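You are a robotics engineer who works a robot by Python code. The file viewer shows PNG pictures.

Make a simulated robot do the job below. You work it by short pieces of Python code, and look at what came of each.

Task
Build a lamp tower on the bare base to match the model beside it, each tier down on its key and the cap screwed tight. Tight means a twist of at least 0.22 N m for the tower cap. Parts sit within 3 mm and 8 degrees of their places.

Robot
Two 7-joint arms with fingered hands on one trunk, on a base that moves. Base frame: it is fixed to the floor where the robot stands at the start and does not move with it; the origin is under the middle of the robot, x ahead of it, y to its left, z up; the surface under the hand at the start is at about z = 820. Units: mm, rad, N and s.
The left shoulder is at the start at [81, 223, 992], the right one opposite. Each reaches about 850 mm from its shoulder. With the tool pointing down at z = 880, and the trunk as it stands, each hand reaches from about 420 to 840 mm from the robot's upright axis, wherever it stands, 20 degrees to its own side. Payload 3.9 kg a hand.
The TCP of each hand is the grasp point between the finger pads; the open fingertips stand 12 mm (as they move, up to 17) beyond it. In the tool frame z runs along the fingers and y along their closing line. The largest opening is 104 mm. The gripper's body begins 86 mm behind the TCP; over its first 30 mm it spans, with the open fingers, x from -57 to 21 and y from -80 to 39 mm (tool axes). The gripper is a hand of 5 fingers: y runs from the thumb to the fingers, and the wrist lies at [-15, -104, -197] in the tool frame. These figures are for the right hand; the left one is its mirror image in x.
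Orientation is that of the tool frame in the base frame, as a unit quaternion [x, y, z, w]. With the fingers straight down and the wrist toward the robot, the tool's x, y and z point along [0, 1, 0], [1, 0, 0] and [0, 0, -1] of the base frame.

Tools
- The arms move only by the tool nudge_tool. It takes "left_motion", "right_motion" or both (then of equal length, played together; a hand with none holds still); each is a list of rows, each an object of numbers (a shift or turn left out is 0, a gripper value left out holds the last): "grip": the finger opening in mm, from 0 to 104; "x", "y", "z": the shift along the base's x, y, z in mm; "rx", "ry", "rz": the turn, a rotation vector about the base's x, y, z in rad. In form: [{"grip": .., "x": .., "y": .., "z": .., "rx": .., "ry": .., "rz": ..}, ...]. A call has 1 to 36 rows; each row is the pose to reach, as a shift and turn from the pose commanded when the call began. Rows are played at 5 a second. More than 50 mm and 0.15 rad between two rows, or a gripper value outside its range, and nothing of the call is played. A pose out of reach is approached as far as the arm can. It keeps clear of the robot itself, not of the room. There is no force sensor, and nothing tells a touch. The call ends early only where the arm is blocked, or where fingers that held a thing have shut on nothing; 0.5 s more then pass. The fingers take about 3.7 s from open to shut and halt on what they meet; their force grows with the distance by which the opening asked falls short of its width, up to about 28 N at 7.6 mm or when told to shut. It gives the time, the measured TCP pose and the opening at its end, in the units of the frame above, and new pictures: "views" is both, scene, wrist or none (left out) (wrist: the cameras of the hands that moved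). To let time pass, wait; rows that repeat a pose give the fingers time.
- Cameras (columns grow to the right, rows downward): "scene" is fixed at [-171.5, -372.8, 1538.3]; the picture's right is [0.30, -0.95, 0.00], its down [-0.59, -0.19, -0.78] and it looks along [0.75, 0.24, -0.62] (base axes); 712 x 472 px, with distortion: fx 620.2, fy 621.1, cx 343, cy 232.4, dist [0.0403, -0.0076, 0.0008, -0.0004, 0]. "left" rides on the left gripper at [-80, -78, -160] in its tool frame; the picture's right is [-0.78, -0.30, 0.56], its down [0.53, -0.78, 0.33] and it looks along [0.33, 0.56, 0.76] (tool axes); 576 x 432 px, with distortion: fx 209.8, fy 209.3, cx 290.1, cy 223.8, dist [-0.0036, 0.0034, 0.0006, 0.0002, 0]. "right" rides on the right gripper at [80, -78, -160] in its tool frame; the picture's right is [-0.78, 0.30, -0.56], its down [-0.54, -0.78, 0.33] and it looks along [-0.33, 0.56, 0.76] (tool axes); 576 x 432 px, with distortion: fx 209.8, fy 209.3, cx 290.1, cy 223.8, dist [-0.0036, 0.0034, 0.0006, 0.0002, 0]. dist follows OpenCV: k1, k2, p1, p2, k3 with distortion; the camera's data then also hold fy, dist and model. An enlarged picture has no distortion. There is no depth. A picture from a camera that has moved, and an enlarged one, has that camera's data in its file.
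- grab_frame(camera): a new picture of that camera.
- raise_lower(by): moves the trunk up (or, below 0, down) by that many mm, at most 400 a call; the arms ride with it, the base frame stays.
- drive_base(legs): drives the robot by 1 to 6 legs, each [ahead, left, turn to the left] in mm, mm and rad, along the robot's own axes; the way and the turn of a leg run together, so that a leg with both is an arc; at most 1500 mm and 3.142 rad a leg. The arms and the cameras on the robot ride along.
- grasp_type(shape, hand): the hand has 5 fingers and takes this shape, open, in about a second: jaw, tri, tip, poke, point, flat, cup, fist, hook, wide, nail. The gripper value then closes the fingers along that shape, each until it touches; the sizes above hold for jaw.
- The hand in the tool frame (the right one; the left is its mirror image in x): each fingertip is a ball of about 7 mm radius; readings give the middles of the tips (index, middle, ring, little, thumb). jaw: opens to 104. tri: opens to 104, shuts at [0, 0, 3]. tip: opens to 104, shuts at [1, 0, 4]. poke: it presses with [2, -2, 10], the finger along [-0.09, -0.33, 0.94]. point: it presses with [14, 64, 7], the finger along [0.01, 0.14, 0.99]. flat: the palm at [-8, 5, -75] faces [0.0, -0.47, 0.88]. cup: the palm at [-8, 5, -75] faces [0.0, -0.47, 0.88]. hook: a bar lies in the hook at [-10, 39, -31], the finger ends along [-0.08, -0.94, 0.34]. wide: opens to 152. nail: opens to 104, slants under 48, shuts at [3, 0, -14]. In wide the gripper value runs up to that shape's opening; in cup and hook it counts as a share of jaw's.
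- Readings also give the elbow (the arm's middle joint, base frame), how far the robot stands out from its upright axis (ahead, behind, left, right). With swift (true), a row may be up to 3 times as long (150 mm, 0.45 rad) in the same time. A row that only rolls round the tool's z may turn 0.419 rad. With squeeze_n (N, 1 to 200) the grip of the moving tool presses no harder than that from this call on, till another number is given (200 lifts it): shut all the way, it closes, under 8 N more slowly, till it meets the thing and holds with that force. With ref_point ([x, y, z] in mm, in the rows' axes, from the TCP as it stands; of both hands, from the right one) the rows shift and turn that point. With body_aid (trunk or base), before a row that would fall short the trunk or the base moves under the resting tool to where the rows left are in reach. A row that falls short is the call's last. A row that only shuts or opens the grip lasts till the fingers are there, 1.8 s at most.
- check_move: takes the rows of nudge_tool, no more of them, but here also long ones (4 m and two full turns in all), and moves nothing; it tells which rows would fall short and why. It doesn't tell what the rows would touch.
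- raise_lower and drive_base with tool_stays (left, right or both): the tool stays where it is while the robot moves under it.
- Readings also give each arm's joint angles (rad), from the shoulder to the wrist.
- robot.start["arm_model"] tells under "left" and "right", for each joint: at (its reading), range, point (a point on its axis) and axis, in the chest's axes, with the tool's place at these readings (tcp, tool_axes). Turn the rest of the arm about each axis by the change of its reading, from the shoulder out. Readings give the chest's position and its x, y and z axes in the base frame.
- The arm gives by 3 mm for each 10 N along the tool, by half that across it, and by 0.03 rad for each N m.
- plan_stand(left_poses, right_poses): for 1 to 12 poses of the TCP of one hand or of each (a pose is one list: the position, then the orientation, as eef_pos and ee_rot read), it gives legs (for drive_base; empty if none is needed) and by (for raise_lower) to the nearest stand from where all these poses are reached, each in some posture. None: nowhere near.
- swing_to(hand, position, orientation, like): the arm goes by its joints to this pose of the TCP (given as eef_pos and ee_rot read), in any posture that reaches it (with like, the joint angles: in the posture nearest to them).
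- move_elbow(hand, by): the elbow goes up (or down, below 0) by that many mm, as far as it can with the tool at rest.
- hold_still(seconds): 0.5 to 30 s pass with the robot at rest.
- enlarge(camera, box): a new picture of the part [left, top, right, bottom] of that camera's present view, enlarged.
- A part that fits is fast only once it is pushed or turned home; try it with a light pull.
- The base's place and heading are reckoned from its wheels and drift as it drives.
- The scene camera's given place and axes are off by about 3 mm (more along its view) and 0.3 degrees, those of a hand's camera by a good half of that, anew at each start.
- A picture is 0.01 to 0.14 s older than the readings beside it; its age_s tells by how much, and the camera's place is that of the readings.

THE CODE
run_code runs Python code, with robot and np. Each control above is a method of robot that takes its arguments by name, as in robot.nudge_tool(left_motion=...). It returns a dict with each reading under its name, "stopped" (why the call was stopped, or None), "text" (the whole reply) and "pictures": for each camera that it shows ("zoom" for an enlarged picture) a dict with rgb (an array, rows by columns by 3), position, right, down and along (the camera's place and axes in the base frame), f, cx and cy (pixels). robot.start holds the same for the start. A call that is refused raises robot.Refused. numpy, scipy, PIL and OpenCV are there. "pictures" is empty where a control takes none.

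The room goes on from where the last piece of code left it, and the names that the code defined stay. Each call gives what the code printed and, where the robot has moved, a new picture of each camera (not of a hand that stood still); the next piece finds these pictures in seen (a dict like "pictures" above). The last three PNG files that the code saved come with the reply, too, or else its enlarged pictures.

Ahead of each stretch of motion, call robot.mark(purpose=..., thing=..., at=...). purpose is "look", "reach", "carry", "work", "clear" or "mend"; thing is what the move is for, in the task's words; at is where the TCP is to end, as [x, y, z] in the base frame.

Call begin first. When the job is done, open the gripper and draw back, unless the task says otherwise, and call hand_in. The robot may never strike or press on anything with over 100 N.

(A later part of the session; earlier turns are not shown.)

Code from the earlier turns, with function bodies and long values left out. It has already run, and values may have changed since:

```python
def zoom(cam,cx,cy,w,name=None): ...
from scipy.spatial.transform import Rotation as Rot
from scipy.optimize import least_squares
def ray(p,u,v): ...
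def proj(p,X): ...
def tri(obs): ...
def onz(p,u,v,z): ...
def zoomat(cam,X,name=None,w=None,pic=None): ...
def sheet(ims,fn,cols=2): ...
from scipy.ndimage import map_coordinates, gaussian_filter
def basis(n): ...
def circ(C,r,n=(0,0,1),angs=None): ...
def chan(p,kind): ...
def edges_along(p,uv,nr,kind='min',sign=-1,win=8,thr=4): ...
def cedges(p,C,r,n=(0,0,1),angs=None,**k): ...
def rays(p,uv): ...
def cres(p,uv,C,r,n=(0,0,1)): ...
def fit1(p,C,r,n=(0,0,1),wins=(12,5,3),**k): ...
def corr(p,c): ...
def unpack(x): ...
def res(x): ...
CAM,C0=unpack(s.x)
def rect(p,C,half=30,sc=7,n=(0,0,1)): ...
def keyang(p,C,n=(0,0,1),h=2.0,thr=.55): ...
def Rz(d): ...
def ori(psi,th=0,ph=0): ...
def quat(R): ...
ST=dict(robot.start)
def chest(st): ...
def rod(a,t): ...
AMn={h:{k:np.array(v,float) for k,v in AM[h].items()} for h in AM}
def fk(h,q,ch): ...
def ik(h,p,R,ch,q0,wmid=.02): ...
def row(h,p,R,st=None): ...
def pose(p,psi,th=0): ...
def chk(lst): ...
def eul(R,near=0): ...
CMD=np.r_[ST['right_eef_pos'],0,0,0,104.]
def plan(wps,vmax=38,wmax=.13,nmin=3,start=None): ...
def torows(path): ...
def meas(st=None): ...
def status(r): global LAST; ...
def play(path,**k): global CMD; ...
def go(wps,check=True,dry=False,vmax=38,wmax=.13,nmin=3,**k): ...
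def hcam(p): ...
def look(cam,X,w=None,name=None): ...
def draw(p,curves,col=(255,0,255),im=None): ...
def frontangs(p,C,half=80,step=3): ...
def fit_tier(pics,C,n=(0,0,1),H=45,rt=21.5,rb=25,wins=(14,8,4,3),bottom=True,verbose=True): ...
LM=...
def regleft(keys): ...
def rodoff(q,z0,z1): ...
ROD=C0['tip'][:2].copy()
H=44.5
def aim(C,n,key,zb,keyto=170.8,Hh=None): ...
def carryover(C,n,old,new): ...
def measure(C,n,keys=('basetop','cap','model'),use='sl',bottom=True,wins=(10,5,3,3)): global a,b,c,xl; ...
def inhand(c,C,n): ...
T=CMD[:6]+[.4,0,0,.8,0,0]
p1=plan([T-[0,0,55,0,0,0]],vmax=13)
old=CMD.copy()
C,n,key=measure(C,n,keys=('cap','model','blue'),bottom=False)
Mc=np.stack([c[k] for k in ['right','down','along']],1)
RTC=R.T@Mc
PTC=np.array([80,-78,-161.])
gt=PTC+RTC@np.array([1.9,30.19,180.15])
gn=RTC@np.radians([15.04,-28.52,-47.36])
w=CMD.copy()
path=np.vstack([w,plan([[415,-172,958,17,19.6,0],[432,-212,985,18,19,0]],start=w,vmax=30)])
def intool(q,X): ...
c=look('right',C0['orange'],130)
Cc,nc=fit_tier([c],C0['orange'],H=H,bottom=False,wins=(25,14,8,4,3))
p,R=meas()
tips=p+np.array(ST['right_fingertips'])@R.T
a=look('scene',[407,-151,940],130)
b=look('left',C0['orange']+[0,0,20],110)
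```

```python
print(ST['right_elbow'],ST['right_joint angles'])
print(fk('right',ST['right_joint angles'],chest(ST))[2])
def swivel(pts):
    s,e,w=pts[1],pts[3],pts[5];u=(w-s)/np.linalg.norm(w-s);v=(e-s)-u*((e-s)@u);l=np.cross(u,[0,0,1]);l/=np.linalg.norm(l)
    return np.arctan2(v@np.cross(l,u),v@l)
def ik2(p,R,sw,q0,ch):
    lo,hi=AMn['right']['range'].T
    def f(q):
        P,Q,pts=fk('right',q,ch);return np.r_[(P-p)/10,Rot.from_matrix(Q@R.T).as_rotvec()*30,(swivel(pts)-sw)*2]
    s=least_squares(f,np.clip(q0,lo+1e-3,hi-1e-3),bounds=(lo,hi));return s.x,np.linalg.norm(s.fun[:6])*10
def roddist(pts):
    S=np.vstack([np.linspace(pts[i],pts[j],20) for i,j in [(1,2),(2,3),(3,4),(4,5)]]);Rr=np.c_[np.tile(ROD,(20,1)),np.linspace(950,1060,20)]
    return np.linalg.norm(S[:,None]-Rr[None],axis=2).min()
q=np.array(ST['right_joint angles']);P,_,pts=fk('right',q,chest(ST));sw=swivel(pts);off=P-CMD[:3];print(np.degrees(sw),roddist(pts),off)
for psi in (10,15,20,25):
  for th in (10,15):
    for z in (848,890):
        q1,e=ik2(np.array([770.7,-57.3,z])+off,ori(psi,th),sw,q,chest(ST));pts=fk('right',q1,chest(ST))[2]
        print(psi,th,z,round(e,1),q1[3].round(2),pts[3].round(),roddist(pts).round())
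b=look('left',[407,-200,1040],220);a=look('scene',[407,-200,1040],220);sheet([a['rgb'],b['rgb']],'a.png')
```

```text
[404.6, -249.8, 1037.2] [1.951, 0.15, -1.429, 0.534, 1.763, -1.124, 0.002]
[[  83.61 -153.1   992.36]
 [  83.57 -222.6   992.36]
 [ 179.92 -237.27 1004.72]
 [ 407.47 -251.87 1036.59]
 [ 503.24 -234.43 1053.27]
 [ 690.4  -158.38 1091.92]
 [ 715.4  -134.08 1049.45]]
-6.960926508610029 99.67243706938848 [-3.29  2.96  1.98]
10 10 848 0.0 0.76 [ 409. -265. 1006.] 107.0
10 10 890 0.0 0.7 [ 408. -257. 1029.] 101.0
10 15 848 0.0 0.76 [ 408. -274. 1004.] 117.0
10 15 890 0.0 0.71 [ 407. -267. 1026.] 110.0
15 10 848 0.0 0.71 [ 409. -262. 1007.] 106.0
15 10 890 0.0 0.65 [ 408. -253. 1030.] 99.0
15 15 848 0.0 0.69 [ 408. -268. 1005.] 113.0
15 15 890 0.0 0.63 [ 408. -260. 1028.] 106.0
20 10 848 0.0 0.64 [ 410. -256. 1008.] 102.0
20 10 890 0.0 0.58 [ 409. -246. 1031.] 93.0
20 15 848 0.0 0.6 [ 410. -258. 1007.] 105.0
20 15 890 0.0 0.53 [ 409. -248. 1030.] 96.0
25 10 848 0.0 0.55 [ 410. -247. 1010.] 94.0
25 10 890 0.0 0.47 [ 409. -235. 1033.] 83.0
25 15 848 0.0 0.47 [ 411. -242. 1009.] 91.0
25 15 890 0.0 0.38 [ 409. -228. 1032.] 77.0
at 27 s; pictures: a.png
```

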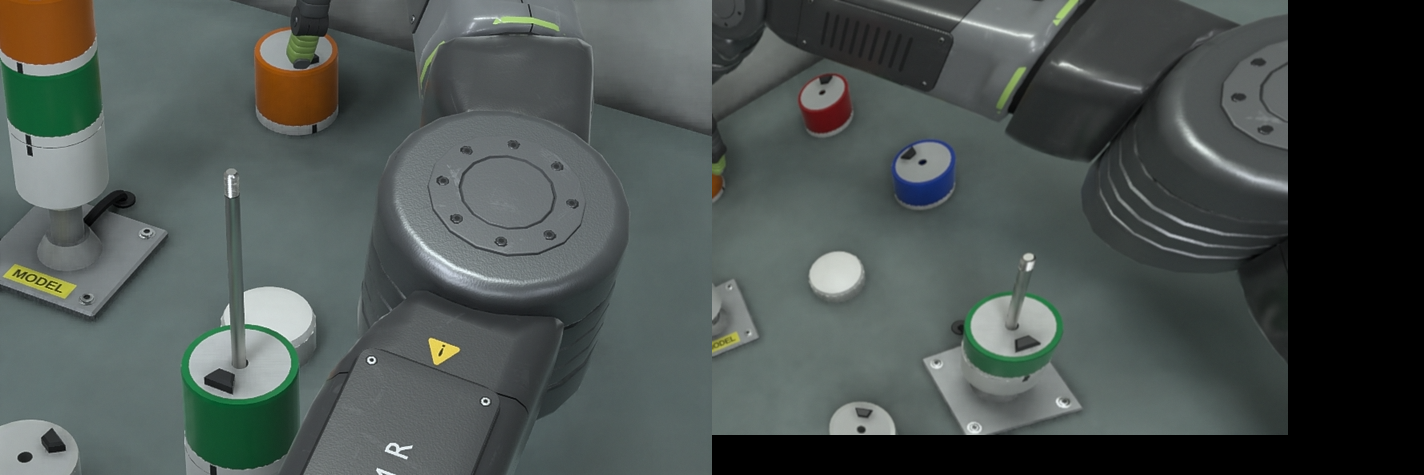

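```python
robot.mark(purpose='reach',thing='orange tier',at=[770,-57,848])
r=go([[768,-57.5,878,18.5,15,0,72],[770,-57,848,17,15,0,68]],vmax=20)
print(ST['right_elbow'])
c=look('right',C0['orange'],150);Cc,nc=fit_tier([c],Cc,H=H,bottom=False,wins=(25,14,8,4,3))
print('orange top in cmd frame',CMD[:3]+ori(*CMD[3:6])@intool(c,Cc),intool(c,Cc))
```

```text
5 rows
t 28.5 stopped None | cmd [770. -57. 848.  17.  15.   0.  68.] | meas [769.3 -55.5 849. ] [17.37 15.15  0.15] grip 70.0
  tips [[9.5, 41.2, 3.2], [-8.7, 41.0, 4.5], [-25.1, -6.6, -54.7], [-37.1, -7.4, -62.2], [0.2, -42.0, 3.3]] q [1.888, 0.183, -1.531, 0.634, 1.707, -0.976, 0.199] chest [46.4, -0.7, 1001.3]
[406.6, -263.2, 1017.1]
top [765.93 -54.89 863.25] tilt deg [-0.04  0.01] bottom [765.96 -54.89 818.75] n [73] med 0.023
orange top in cmd frame [768.06 -56.72 862.49] [  4.56  -1.77 -13.78]
at 28 s; pictures: scene, right, 149_zoom.png
```

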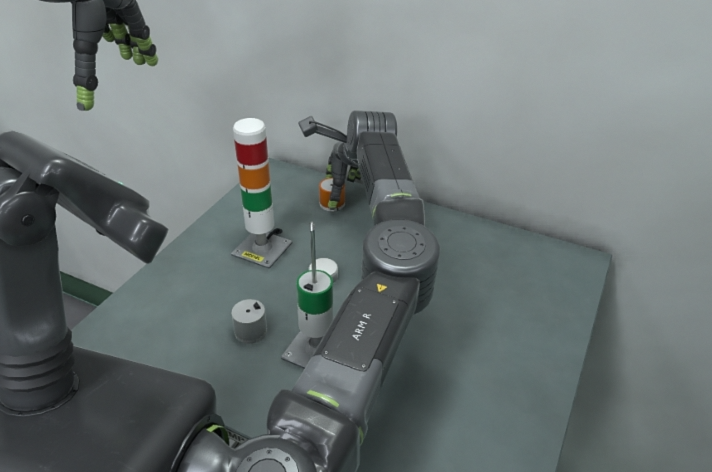

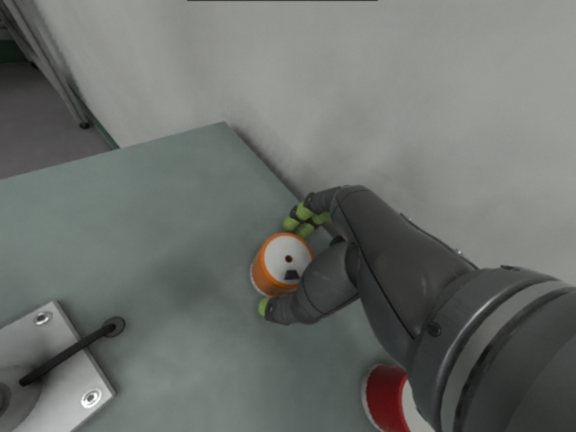

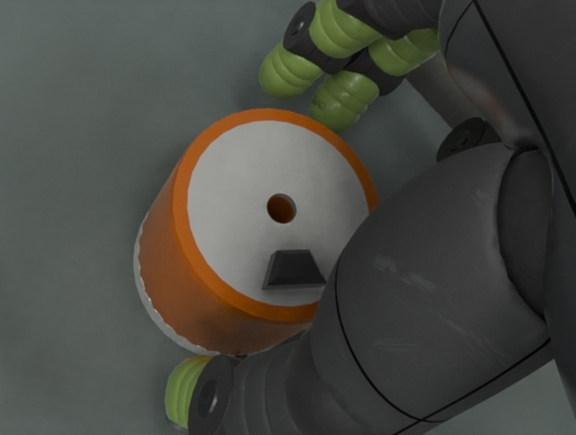

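```python
w=CMD.copy();w[6]=0
r=play(np.array([w]),squeeze_n=14)
c=look('right',C0['orange'],150);Cc,nc=fit_tier([c],Cc,H=H,bottom=False,wins=(14,8,4,3))
print(intool(c,Cc))
def sim(path):
    q=np.array(ST['right_joint angles']);P,_,pts=fk('right',q,chest(ST));sw=swivel(pts);out=[]
    for w in path:
        q,e=ik2(w[:3],ori(*w[3:6]),sw,q,chest(ST));out.append(round(roddist(fk('right',q,chest(ST))[2])))
    print(out)
W=[[757,-66,895,16,15,0],[640,-160,1000,0,15,0],[490,-172,1098,-25,15,0],[408,-149,1103,-37,15,0]]
path=go(W,dry=True);sim(path)
```

```text
t 30.4 stopped None | cmd [770. -57. 848.  17.  15.   0.   0.] | meas [769.3 -55.5 849.1] [17.39 15.12 -0.01] grip 40.1
  tips [[9.6, 24.7, 3.3], [-9.0, 25.8, 4.1], [-25.4, -6.4, -59.4], [-35.6, -8.2, -66.2], [0.2, -32.1, 3.3]] q [1.888, 0.183, -1.531, 0.634, 1.707, -0.976, 0.199] chest [46.4, -0.7, 1001.3]
top [767.01 -54.74 863.44] tilt deg [0.26 0.18] bottom [766.81 -54.88 818.94] n [72] med 0.023
[  4.38  -0.69 -13.88]
16 rows
every row is in reach
right fingertips at the last pose, as now bent (base frame): [[433.0, -156.0, 1103.0], [423.0, -170.0, 1098.0], [377.0, -176.0, 1156.0], [369.0, -185.0, 1159.0], [382.0, -129.0, 1101.0]]
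[113, 123, 144, 163, 174, 180, 183, 183, 187, 196, 209, 221, 229, 233, 242, 247]
at 30 s; pictures: scene, right, 153_zoom.png
```

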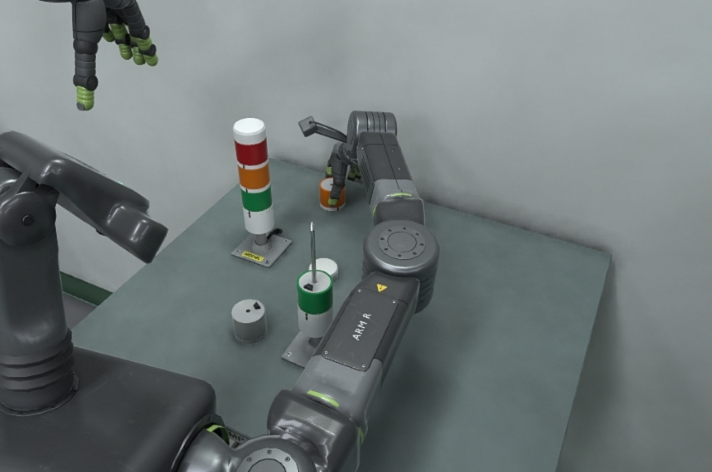

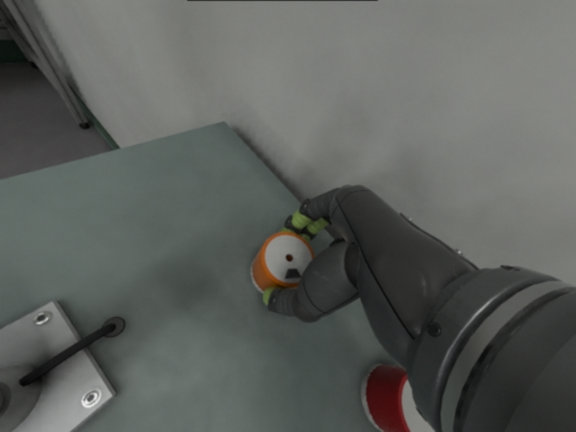

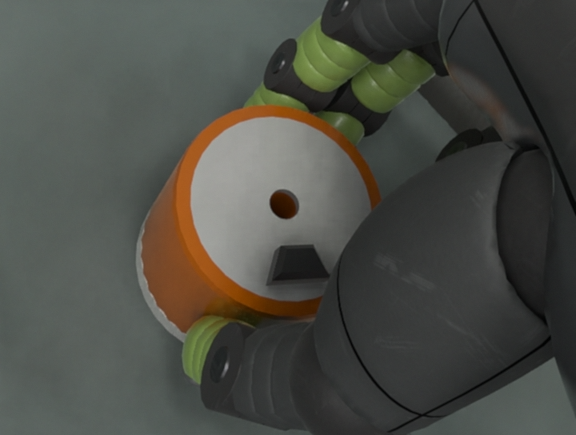

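```python
a0=look('scene',[407,-151,950],130);xl=regleft(['cap','model','blue']);b0=corr(look('left',[407,-151,958]),xl)
Cg,ng=fit_tier([a0,b0],[407,-150.7,958.5],H=H,bottom=False);print(keyang(b0,Cg,thr=.65)[:2],keyang(a0,Cg)[:2]);LM['green']=(Cg,21.5)
robot.mark(purpose='carry',thing='orange tier',at=[407,-149,988])
r=play(path)
C=np.array([407,-151,1118.]);n=np.array([0,0,1.])
a=look('scene',C-[0,0,30],130);b=look('left',C-[0,0,25],110);c=look('right',C-[0,0,10],150)
sheet([a['rgb'],b['rgb'],c['rgb']],'a.png')
```

```text
left reg [0.24 0.36 0.48] [0.05 0.08 0.09] 0.023 [88, 85, 90]
top [ 406.49 -151.38  958.92] tilt deg [0.08 0.19] bottom [ 406.43 -151.53  914.42] n [86, 86] med 0.105
(np.float64(170.7842472480363), np.float64(14.368865117682835)) (np.float64(167.2078385190907), np.float64(14.718028094573437))
t 34.8 stopped None | cmd [ 408. -149. 1103.  -37.   15.    0.    0.] | meas [ 405.4 -147.8 1105.2] [-37.    15.06  -0.19] grip 40.2
  tips [[9.6, 24.7, 3.3], [-9.0, 25.8, 4.1], [-25.7, -5.2, -64.9], [-36.9, -5.7, -69.6], [0.2, -32.1, 3.3]] q [2.763, 0.714, -1.518, 2.012, 1.806, -1.881, 1.972] chest [43.6, 0.2, 1000.5]
at 35 s; pictures: scene, right, a.png
```

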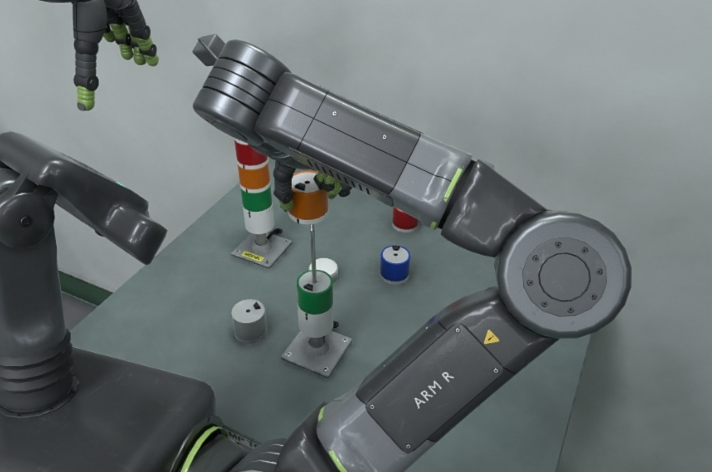

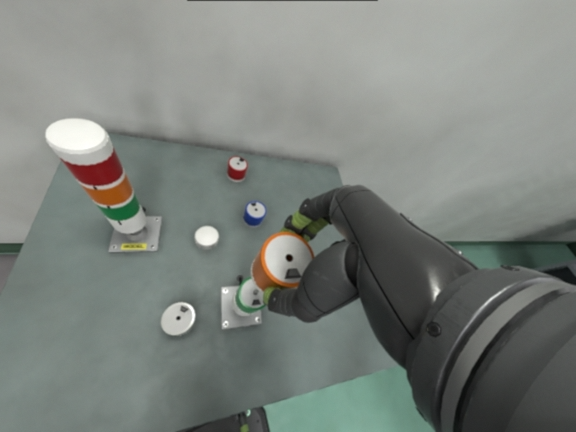

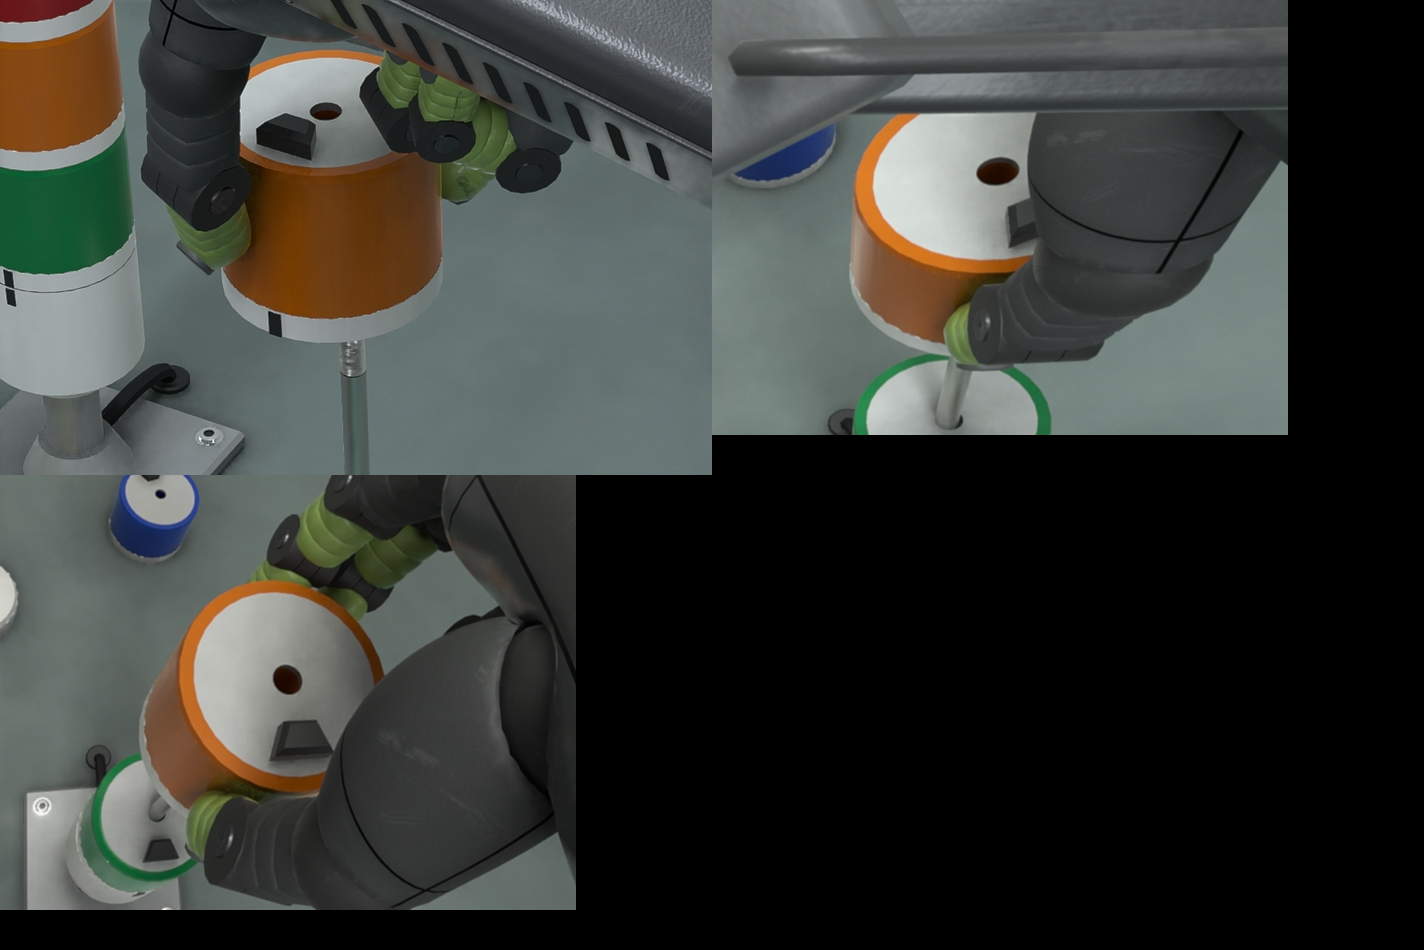

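```python
LM['red']=(C0['red'],21.5)
def reg(cam,keys):
    ob=[(look(cam,LM[k][0]),*LM[k]) for k in keys];x=np.zeros(6)
    for w in (14,6,3):
        uvs=[cedges(corr(q,x),C,r,win=w,thr=4) for q,C,r in ob]
        s=least_squares(lambda x:np.r_[np.concatenate([cres(corr(q,x),uv,C,r) for (q,C,r),uv in zip(ob,uvs)]),x/[3,3,3,.01,.01,.01]*.2],x,loss='soft_l1' if w>6 else 'cauchy',f_scale=.2,x_scale=[1,1,1,.002,.002,.002]);x=s.x
    print(cam,'reg',x[:3],np.degrees(x[3:]),np.median(np.abs(s.fun)).round(3),[len(u) for u in uvs]);return x
def markang(q,C,n,depth,guess=170):
    A=np.arange(guess-25,guess+25,.25);G=q['rgb'].mean(2)
    v=np.mean([map_coordinates(G,proj(q,circ(C-d*n,25,n,A))[:,::-1].T,order=1) for d in (depth-1,depth,depth+1)],0)
    w=np.clip(np.median(v)*.7-v,0,None);return (A*w).sum()/max(w.sum(),1e-9),(w>0).sum()*.25
print('base mark',markang(a0,C0['basetop'],np.array([0,0,1.]),3),'green mark',markang(a0,Cg,np.array([0,0,1.]),41.5))
def measure2(C,n,lk=('cap','model','green'),rk=('cap','model','green','blue','red'),bottom=True,wins=(22,12,6,3,3)):
    global a,b,c
    a=look('scene',C-[0,0,30],130);qs=[a]
    if lk: x=reg('left',lk);b=corr(look('left',C-[0,0,25],110),x);qs.append(b)
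    if rk: x=reg('right',rk);c=corr(look('right',C-[0,0,10],150),x);qs.append(c)
    if rk: C,n=fit_tier([c],C,n,H=H,bottom=False,wins=wins);wins=(6,3,3)
    C,n=fit_tier(qs,C,n,H=H,rb=24.85,wins=wins,bottom=bottom)
    k=markang(a,C,n,41.5);print('mark',k,'off top',C[:2]-ROD,'off bottom',(C-H*n)[:2]-ROD)
    sheet([draw(q,[circ(C,21.5,n,np.arange(0,360,10.)),circ(C-H*n,24.85,n,frontangs(q,C,step=10))]) for q in qs],'a.png')
    return C,n,k[0]
C,n,key=measure2(np.array([405,-147.5,1118.]),np.array([0,0,1.]))
```

```text
base mark (np.float64(170.00030046461958), np.float64(7.75)) green mark (np.float64(168.86361317131812), np.float64(7.5))
left reg [-0.09  0.08  0.27] [0.05 0.04 0.04] 0.023 [89, 86, 85]
right reg [-1.08 -0.79  1.66] [-0.11 -0.07  0.  ] 0.062 [88, 89, 54, 90, 82]
top [ 406.23 -147.39 1120.43] tilt deg [ 0.18 -0.03] bottom [ 406.09 -147.37 1075.94] n [73] med 0.018
top [ 406.15 -147.24 1120.7 ] tilt deg [ 0.33 -0.27] bottom [ 405.89 -147.03 1076.21] n [49, 50, 40, 27, 73, 22] med 0.057
mark (np.float64(169.14329231911282), np.float64(7.75)) off top [-0.81  3.46] off bottom [-1.07  3.68]
at 35 s; pictures: a.png
```

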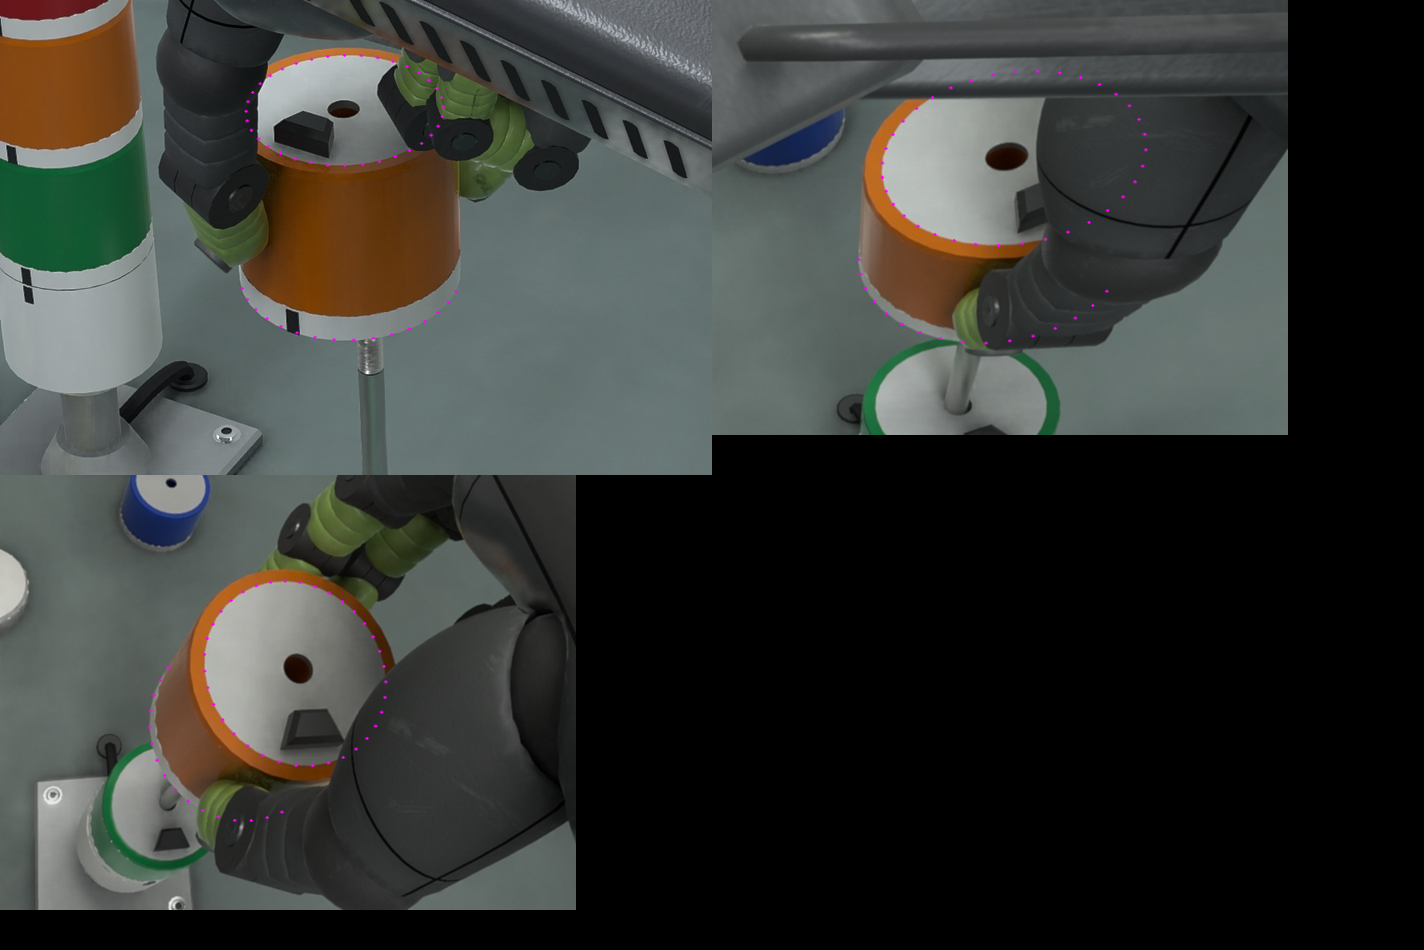

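```python
T=aim(C,n,key,1062,keyto=169.6);print(T)
old=CMD.copy();r=go([T],vmax=8);C,n=carryover(C,n,old,CMD)
C,n,key=measure2(C,n)
```

```text
[ 408.93 -152.53 1088.81  -36.43   14.98   -0.44]
4 rows
t 35.8 stopped None | cmd [ 408.93 -152.53 1088.81  -36.43   14.98   -0.44    0.  ] | meas [ 406.9 -151.8 1090.5] [-36.53  15.01   0.16] grip 40.2
  tips [[9.6, 24.7, 3.3], [-9.5, 25.2, 3.8], [-24.7, -4.1, -65.5], [-36.9, -5.7, -69.6], [0.8, -32.1, 2.7]] q [2.765, 0.738, -1.545, 2.058, 1.801, -1.848, 1.983] chest [43.9, -0.2, 999.7]
left reg [-0.11 -0.47  0.42] [0.09 0.05 0.06] 0.027 [89, 86, 75]
right reg [ 1.13 -1.59  1.01] [-0.09 -0.13 -0.01] 0.071 [87, 90, 52, 90, 82]
top [ 407.43 -150.05 1105.47] tilt deg [ 0.33 -0.22] bottom [ 407.17 -149.88 1060.98] n [74] med 0.03
top [ 407.31 -149.97 1105.76] tilt deg [ 0.61 -0.51] bottom [ 406.84 -149.57 1061.26] n [49, 45, 34, 25, 73, 24] med 0.077
mark (np.float64(168.3001970635514), np.float64(7.75)) off top [0.35 0.74] off bottom [-0.12  1.13]
at 36 s; pictures: scene, right, a.png
```

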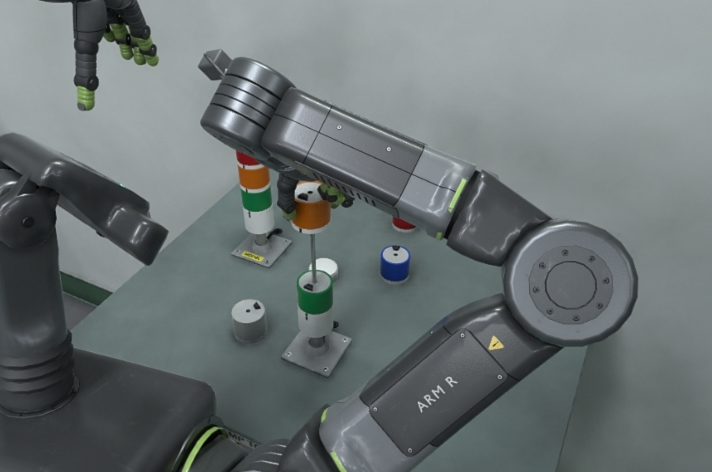

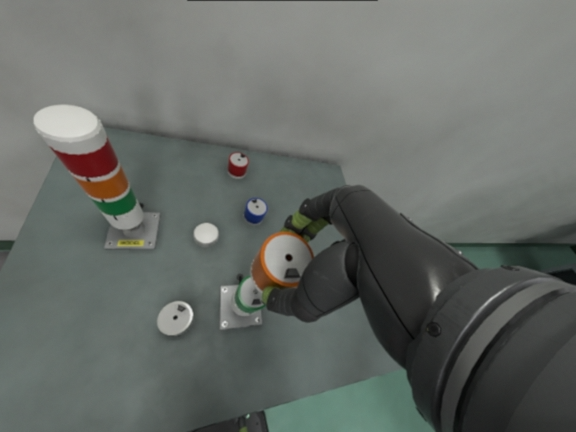

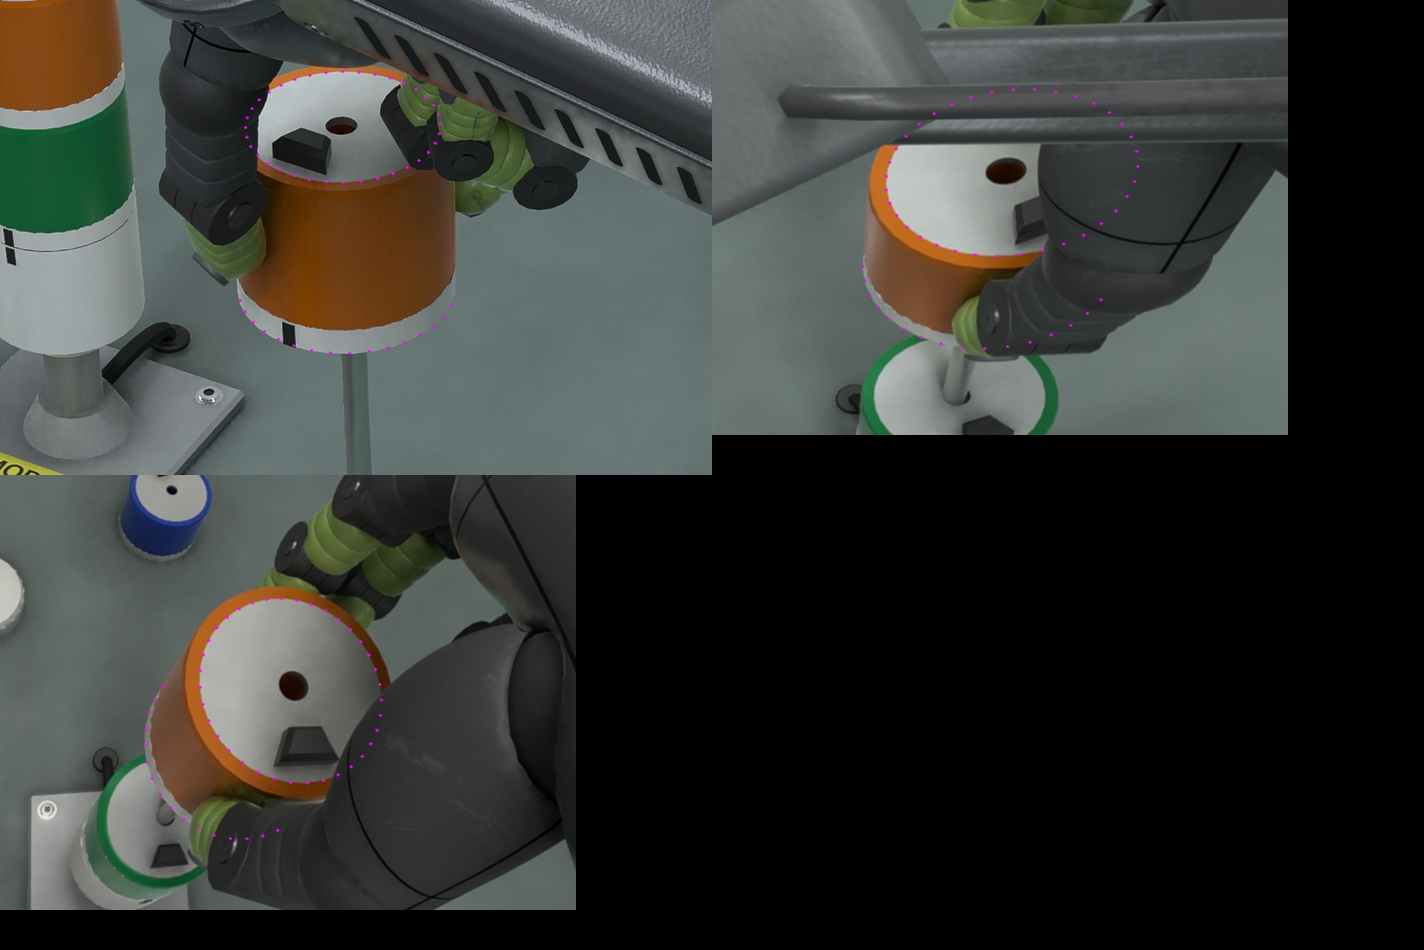

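```python
print(intool(c,C))
T=CMD[:6]+[0,-1.0,0,.7,0,-.3]
path=np.array([np.r_[T-[0,0,d,0,0,0],0] for d in (.5,3,7,12,16)])
old=CMD.copy();r=play(path);C,n=carryover(C,n,old,CMD);print('expect',C)
C,n,key=measure2(C,n);print(intool(c,C))
```

```text
[  4.98  -0.85 -14.1 ]
t 37.3 stopped None | cmd [ 408.93 -153.53 1072.81  -35.73   14.98   -0.74    0.  ] | meas [ 406.3 -152.5 1074.3] [-35.88  15.21  -0.8 ] grip 39.9
  tips [[9.6, 24.7, 3.3], [-9.5, 25.2, 3.8], [-24.7, -4.1, -65.5], [-36.9, -5.7, -69.6], [0.8, -32.1, 2.7]] q [2.742, 0.757, -1.55, 2.114, 1.775, -1.827, 2.007] chest [43.8, -0.1, 999.7]
expect [ 407.21 -150.94 1089.74]
left reg [-0.16  0.2   0.31] [0.04 0.04 0.04] 0.033 [88, 86, 66]
right reg [-0.3  -0.35  1.27] [-0.1  -0.03  0.03] 0.065 [86, 90, 49, 90, 82]
top [ 407.8  -151.12 1089.23] tilt deg [-0.21  0.13] bottom [ 407.96 -151.23 1044.73] n [74] med 0.021
top [ 407.66 -150.95 1089.61] tilt deg [ 0.02 -0.13] bottom [ 407.64 -150.85 1045.11] n [39, 46, 24, 24, 74, 23] med 0.058
mark (np.float64(169.23549969312862), np.float64(7.75)) off top [ 0.7  -0.25] off bottom [ 0.69 -0.15]
[  4.89  -1.   -14.11]
at 37 s; pictures: scene, right, a.png
```

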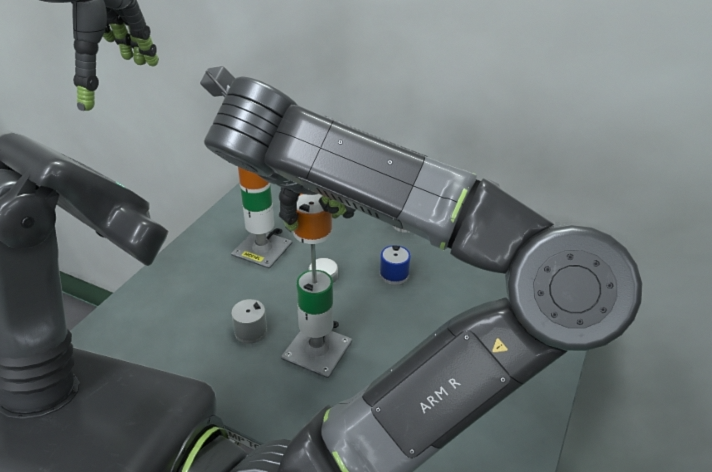

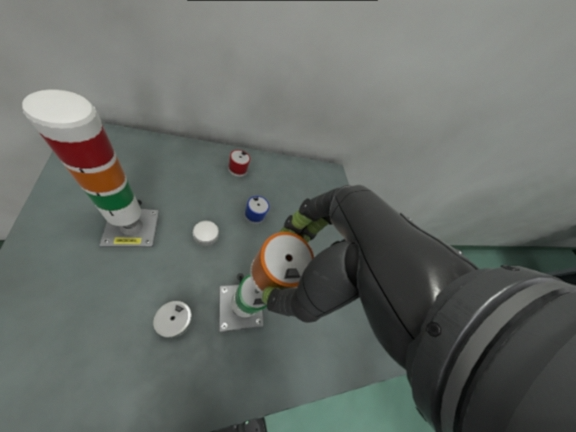

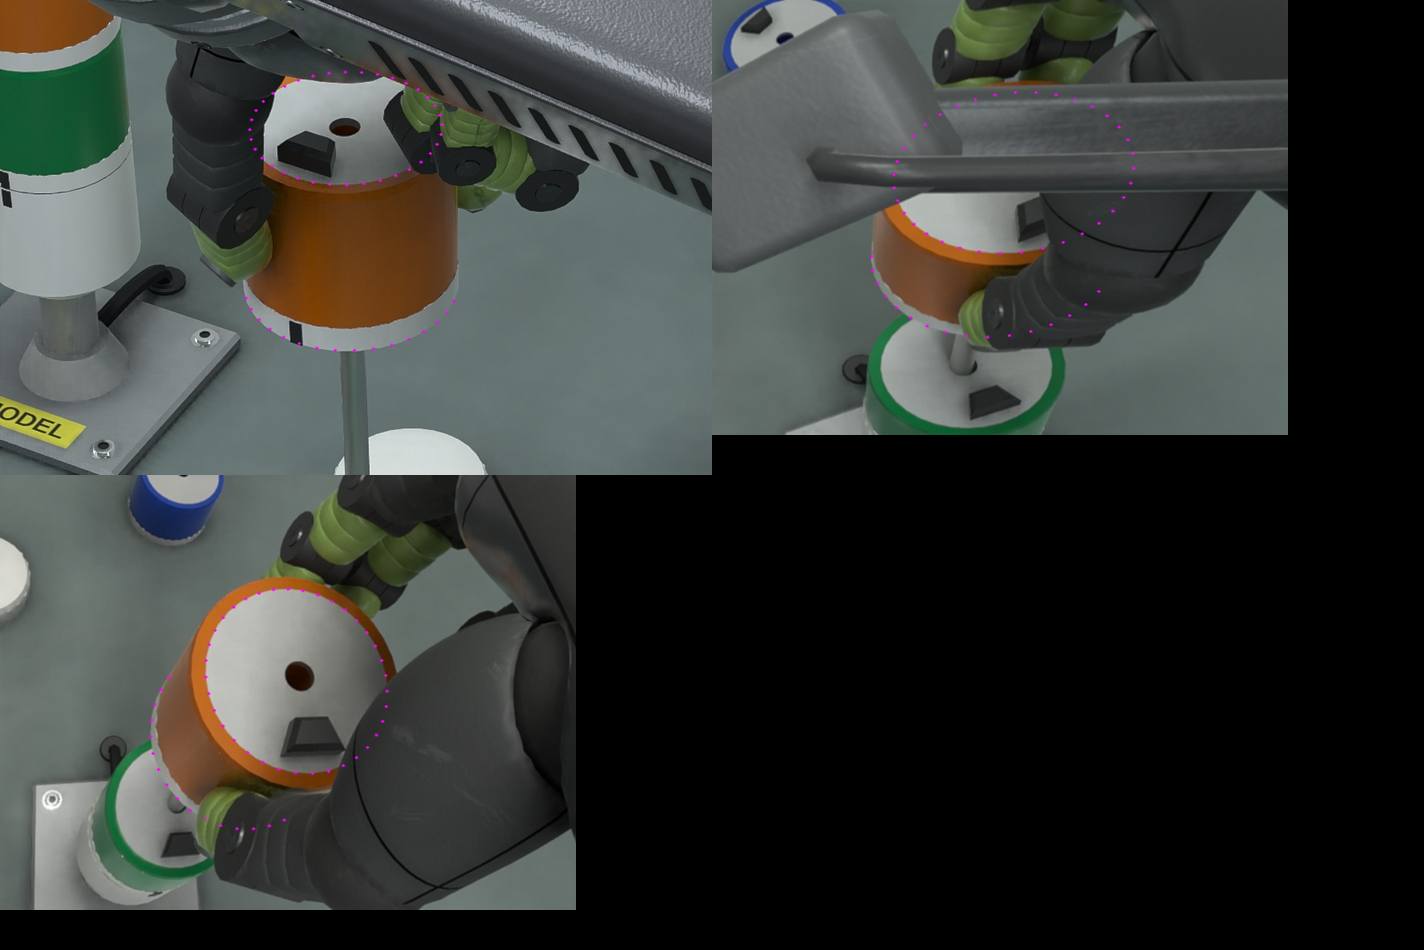

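```python
T=CMD[:6]+[-.6,0,0,.3,0,0]
p1=plan([T-[0,0,20,0,0,0],T-[0,0,77.5,0,0,0]],vmax=13)
path=np.vstack([p1]+[p1[-1]-[0,0,d,0,0,0,0] for d in (3.5,6.5,9.0)])
print(robot.check_move(right_motion=torows(path))['text'][:200])
old=CMD.copy();r=play(path);C,n=carryover(C,n,old,CMD);print('expect',C)
C,n,key=measure2(C,n,lk=None,rk=('cap','model','blue','red'),bottom=False);print(intool(c,C))
```

```text
every row is in reach
right fingertips at the last pose, as now bent (base frame): [[433.0, -160.0, 986.0], [423.0, -174.0, 982.0], [379.0, -184.0, 1044.0], [371.0, -193.0, 1046.0], [381.0, -132.0, 98
t 39.8 stopped None | cmd [ 408.33 -153.53  986.31  -35.43   14.98   -0.74    0.  ] | meas [ 407.2 -152.4  989.6] [-35.23  15.21  -0.63] grip 39.8
  tips [[9.6, 24.7, 3.3], [-9.5, 25.2, 3.8], [-24.7, -4.1, -65.5], [-36.9, -5.7, -69.6], [-0.8, -32.7, 2.5]] q [2.615, 0.805, -1.627, 2.346, 1.635, -1.719, 2.178] chest [43.3, -0.5, 1001.3]
expect [ 407.05 -150.96 1003.11]
right reg [-0.34  0.27  1.33] [-0.28  0.01 -0.  ] 0.054 [87, 0, 88, 81]
top [ 407.77 -150.69 1003.22] tilt deg [0.04 0.2 ] bottom [ 407.74 -150.84  958.72] n [68] med 0.025
top [ 407.73 -150.63 1003.38] tilt deg [ 0.15 -0.07] bottom [ 407.61 -150.58  958.88] n [25, 68] med 0.034
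mark (np.float64(171.86234094442256), np.float64(7.5)) off top [0.77 0.07] off bottom [0.65 0.13]
[  4.53  -0.88 -14.2 ]
at 40 s; pictures: scene, right, a.png
```

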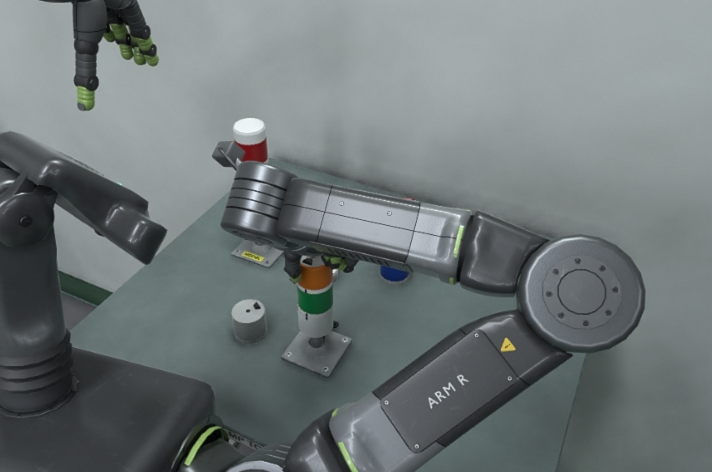

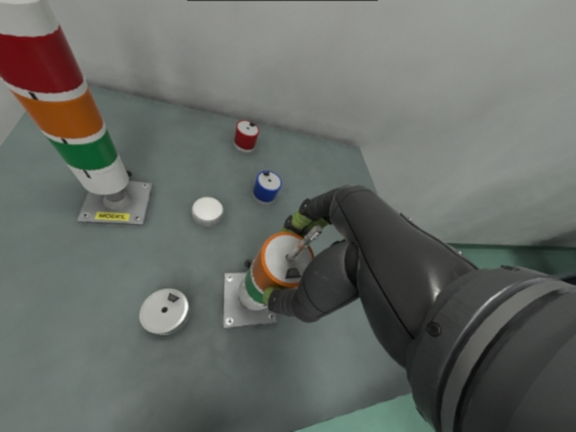

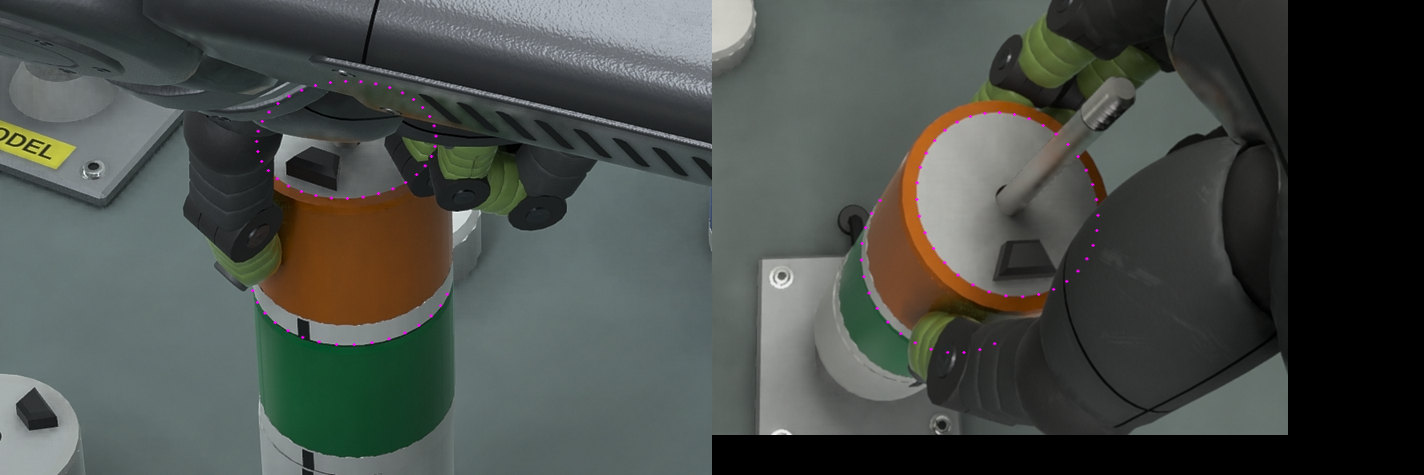

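```python
def chk2(W):
    t=robot.check_move(right_motion=torows(np.array([list(w)+[CMD[6]] for w in W],float)))['text'];return t.split('\n')[0][:260]
for th in (0,-10,10):
  for ps in (45,50,55,60,65,70,75):
    W=[[405,-160,1080,-30,15,0],[600,-215,1030,15,th,0],[738,-209,900,ps,th,0],[747,-209,848,ps,th,0],[730,-209,900,ps,th,0],[600,-200,1040,0,th,0],[480,-170,1100,-50,th,0],[408,-153,1098,ps-144,th,0],[408,-153,1031,ps-144,th,0]]
    print(th,ps,chk2(W))
```

```text
0 45 right hand would fall short: row 8, 9 (row 8: joint 1, 6 at its end (1 is at the shoulder); short by 33.0 mm and 0.367 rad; another posture of the arm reaches the last pose; with body_aid the robot looks for a place from which the rows are in reach)
0 50 right hand would fall short: row 8, 9 (row 8: joint 1, 6 at its end (1 is at the shoulder); short by 31.0 mm and 0.314 rad; another posture of the arm reaches the last pose; with body_aid the robot looks for a place from which the rows are in reach)
0 55 right hand would fall short: row 8 (row 8: joint 1, 6 at its end (1 is at the shoulder); short by 27.0 mm and 0.244 rad; another posture of the arm reaches the last pose; with body_aid the robot looks for a place from which the rows are in reach)
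0 60 right hand would fall short: row 8 (row 8: joint 1, 6 at its end (1 is at the shoulder); short by 24.0 mm and 0.192 rad; another posture of the arm reaches the last pose; with body_aid the robot looks for a place from which the rows are in reach)
0 65 right hand would fall short: row 3, 4, 5, 8 (row 3: the arm is stretched; short by 7.0 mm and 0.035 rad; another posture of the arm reaches the last pose; with body_aid the robot looks for a place from which the rows are in reach)
0 70 right hand would fall short: row 3, 4, 5, 8 (row 3: the arm is stretched; short by 14.0 mm and 0.07 rad; another posture of the arm reaches the last pose; with body_aid the robot looks for a place from which the rows are in reach)
0 75 right hand would fall short: row 3, 4, 5, 8 (row 3: the arm is stretched; short by 22.0 mm and 0.122 rad; another posture of the arm reaches the last pose; with body_aid the robot looks for a place from which the rows are in reach)
-10 45 right hand would fall short: row 8, 9 (row 8: joint 1, 6 at its end (1 is at the shoulder); short by 42.0 mm and 0.489 rad; another posture of the arm reaches the last pose; with body_aid the robot looks for a place from which the rows are in reach)
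-10 50 right hand would fall short: row 8, 9 (row 8: joint 1, 6 at its end (1 is at the shoulder); short by 40.0 mm and 0.419 rad; another posture of the arm reaches the last pose; with body_aid the robot looks for a place from which the rows are in reach)
-10 55 right hand would fall short: row 8, 9 (row 8: joint 1, 6 at its end (1 is at the shoulder); short by 38.0 mm and 0.349 rad; another posture of the arm reaches the last pose; with body_aid the robot looks for a place from which the rows are in reach)
-10 60 right hand would fall short: row 8, 9 (row 8: joint 1, 6 at its end (1 is at the shoulder); short by 35.0 mm and 0.279 rad; another posture of the arm reaches the last pose; with body_aid the robot looks for a place from which the rows are in reach)
-10 65 right hand would fall short: row 8 (row 8: joint 1, 6 at its end (1 is at the shoulder); short by 32.0 mm and 0.209 rad; another posture of the arm reaches the last pose; with body_aid the robot looks for a place from which the rows are in reach)
-10 70 right hand would fall short: row 8 (row 8: joint 1, 6 at its end (1 is at the shoulder); short by 28.0 mm and 0.157 rad; another posture of the arm reaches the last pose; with body_aid the robot looks for a place from which the rows are in reach)
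-10 75 right hand would fall short: row 8 (row 8: joint 1, 6 at its end (1 is at the shoulder); short by 23.0 mm and 0.105 rad; another posture of the arm reaches the last pose; with body_aid the robot looks for a place from which the rows are in reach)
10 45 right hand would fall short: row 8, 9 (row 8: joint 1, 6 at its end (1 is at the shoulder); short by 25.0 mm and 0.279 rad; another posture of the arm reaches the last pose; with body_aid the robot looks for a place from which the rows are in reach)
10 50 right hand would fall short: row 3, 4, 5, 8 (row 3: the arm is stretched; short by 10.0 mm and 0.035 rad; another posture of the arm reaches the last pose; with body_aid the robot looks for a place from which the rows are in reach)
10 55 right hand would fall short: row 3, 4, 5, 8 (row 3: the arm is stretched; short by 19.0 mm and 0.07 rad; another posture of the arm reaches the last pose; with body_aid the robot looks for a place from which the rows are in reach)
10 60 right hand would fall short: row 3, 4, 5, 8 (row 3: the arm is stretched; short by 27.0 mm and 0.122 rad; another posture of the arm reaches the last pose; with body_aid the robot looks for a place from which the rows are in reach)
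10 65 right hand would fall short: row 3, 4, 5, 8 (row 3: the arm is stretched; short by 36.0 mm and 0.157 rad; another posture of the arm reaches the last pose; with body_aid the robot looks for a place from which the rows are in reach)
10 70 right hand would fall short: row 3, 4, 5, 6 (row 3: the arm is stretched; short by 42.0 mm and 0.209 rad; another posture of the arm reaches the last pose; with body_aid the robot looks for a place from which the rows are in reach)
10 75 right hand would fall short: row 3, 4, 5, 6 (row 3: the arm is stretched; short by 48.0 mm and 0.279 rad; another posture of the arm reaches the last pose; with body_aid the robot looks for a place from which the rows are in reach)
at 40 s; pictures: scene
```

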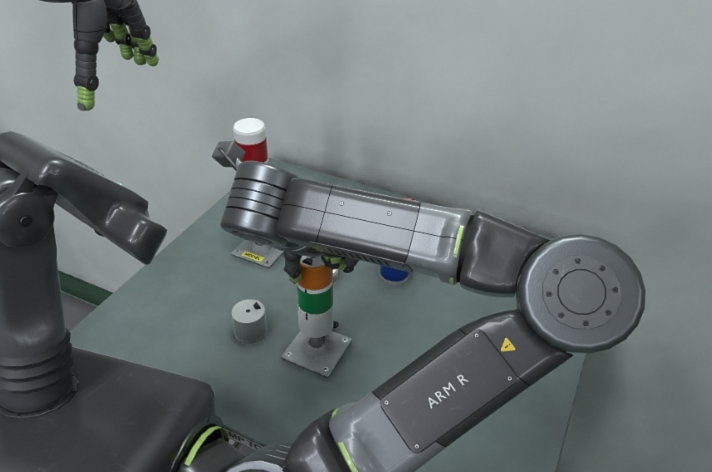

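```python
for th in (0,-10,-18):
    hi=None
    for ps in range(54,110,4):
        if 'every' in chk2([[405,-160,1080,-30,15,0],[600,-215,1030,15,th,0],[738,-209,895,ps,th,0],[747,-209,848,ps,th,0]]): hi=ps
        else: break
    los=[]
    for z in (1100,1070,1039):
        lo=None
        for ps in range(-30,-110,-4):
            if 'every' in chk2([[405,-160,1080,-30,15,0],[408,-153,z,-30,th,0],[408,-153,z,ps,th,0]]): lo=ps
            else: break
        los.append(lo)
    print(th,'pick max',hi,'place min',los,'span',hi-los[-1])
```

```text
0 pick max 58 place min [-66, -86, -106] span 164
-10 pick max 78 place min [-54, -74, -106] span 184
-18 pick max 94 place min [-46, -66, -98] span 192
at 40 s; pictures: scene
```

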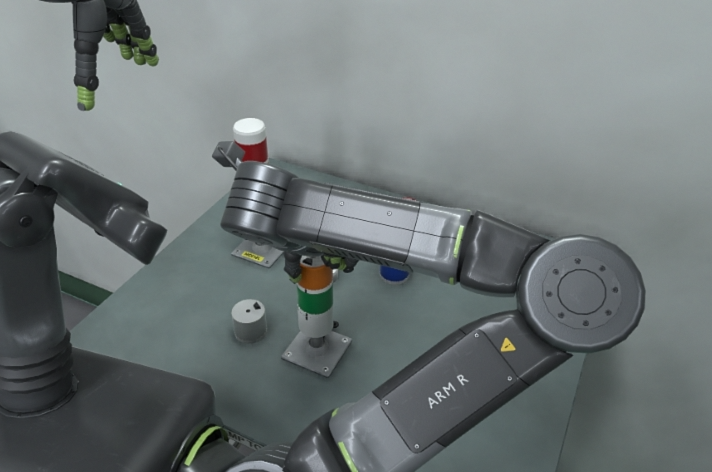

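```python
robot.mark(purpose='clear',thing='orange tier',at=[406,-162,1085])
w=CMD.copy();w[6]=76
path=np.vstack([w,plan([[406,-157,1035,-35,15,0],[406,-164,1085,-32,14,0]],start=w,vmax=32)])
r=play(path)
robot.mark(purpose='reach',thing='red tier',at=[746,-209,848])
path=go([[470,-205,1090,-18,10,0],[640,-222,1010,40,-4,0],[738,-209,900,74,-12,0]],dry=True);sim(path)
a0=look('scene',[407,-151,985],130);xl=reg('left',['cap','model','blue']);b0=corr(look('left',[407,-151,1003]),xl)
Co,no=fit_tier([a0,b0],[407,-150.7,1003.4],H=H,bottom=False);print(markang(a0,Co,no,41.5))
sheet([a0['rgb'],b0['rgb']],'a.png')
```

```text
t 42.7 stopped None | cmd [ 406. -164. 1085.  -32.   14.    0.   76.] | meas [ 404.2 -163.6 1087.1] [-32.01  13.78  -0.02] grip 76.5
  tips [[7.4, 44.8, 3.8], [-9.1, 44.1, 4.0], [-24.8, -6.8, -55.8], [-37.3, -8.0, -61.6], [0.3, -46.6, 3.0]] q [2.738, 0.798, -1.524, 2.082, 1.789, -1.833, 1.878] chest [43.9, -1.2, 1000.4]
17 rows
every row is in reach
right fingertips at the last pose, as now bent (base frame): [[742.0, -163.0, 896.0], [758.0, -168.0, 899.0], [747.0, -219.0, 961.0], [757.0, -223.0, 970.0], [725.0, -253.0, 898.0]]
[242, 239, 238, 237, 236, 236, 236, 236, 236, 237, 238, 237, 233, 226, 209, 190, 177]
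left reg [ 0.61 -0.14  0.31] [0.05 0.11 0.08] 0.02 [89, 86, 43]
top [ 407.61 -150.89 1003.68] tilt deg [0.   0.17] bottom [ 407.61 -151.02  959.18] n [86, 79] med 0.15
(np.float64(170.1833378008416), np.float64(7.75))
at 43 s; pictures: scene, right, a.png
```

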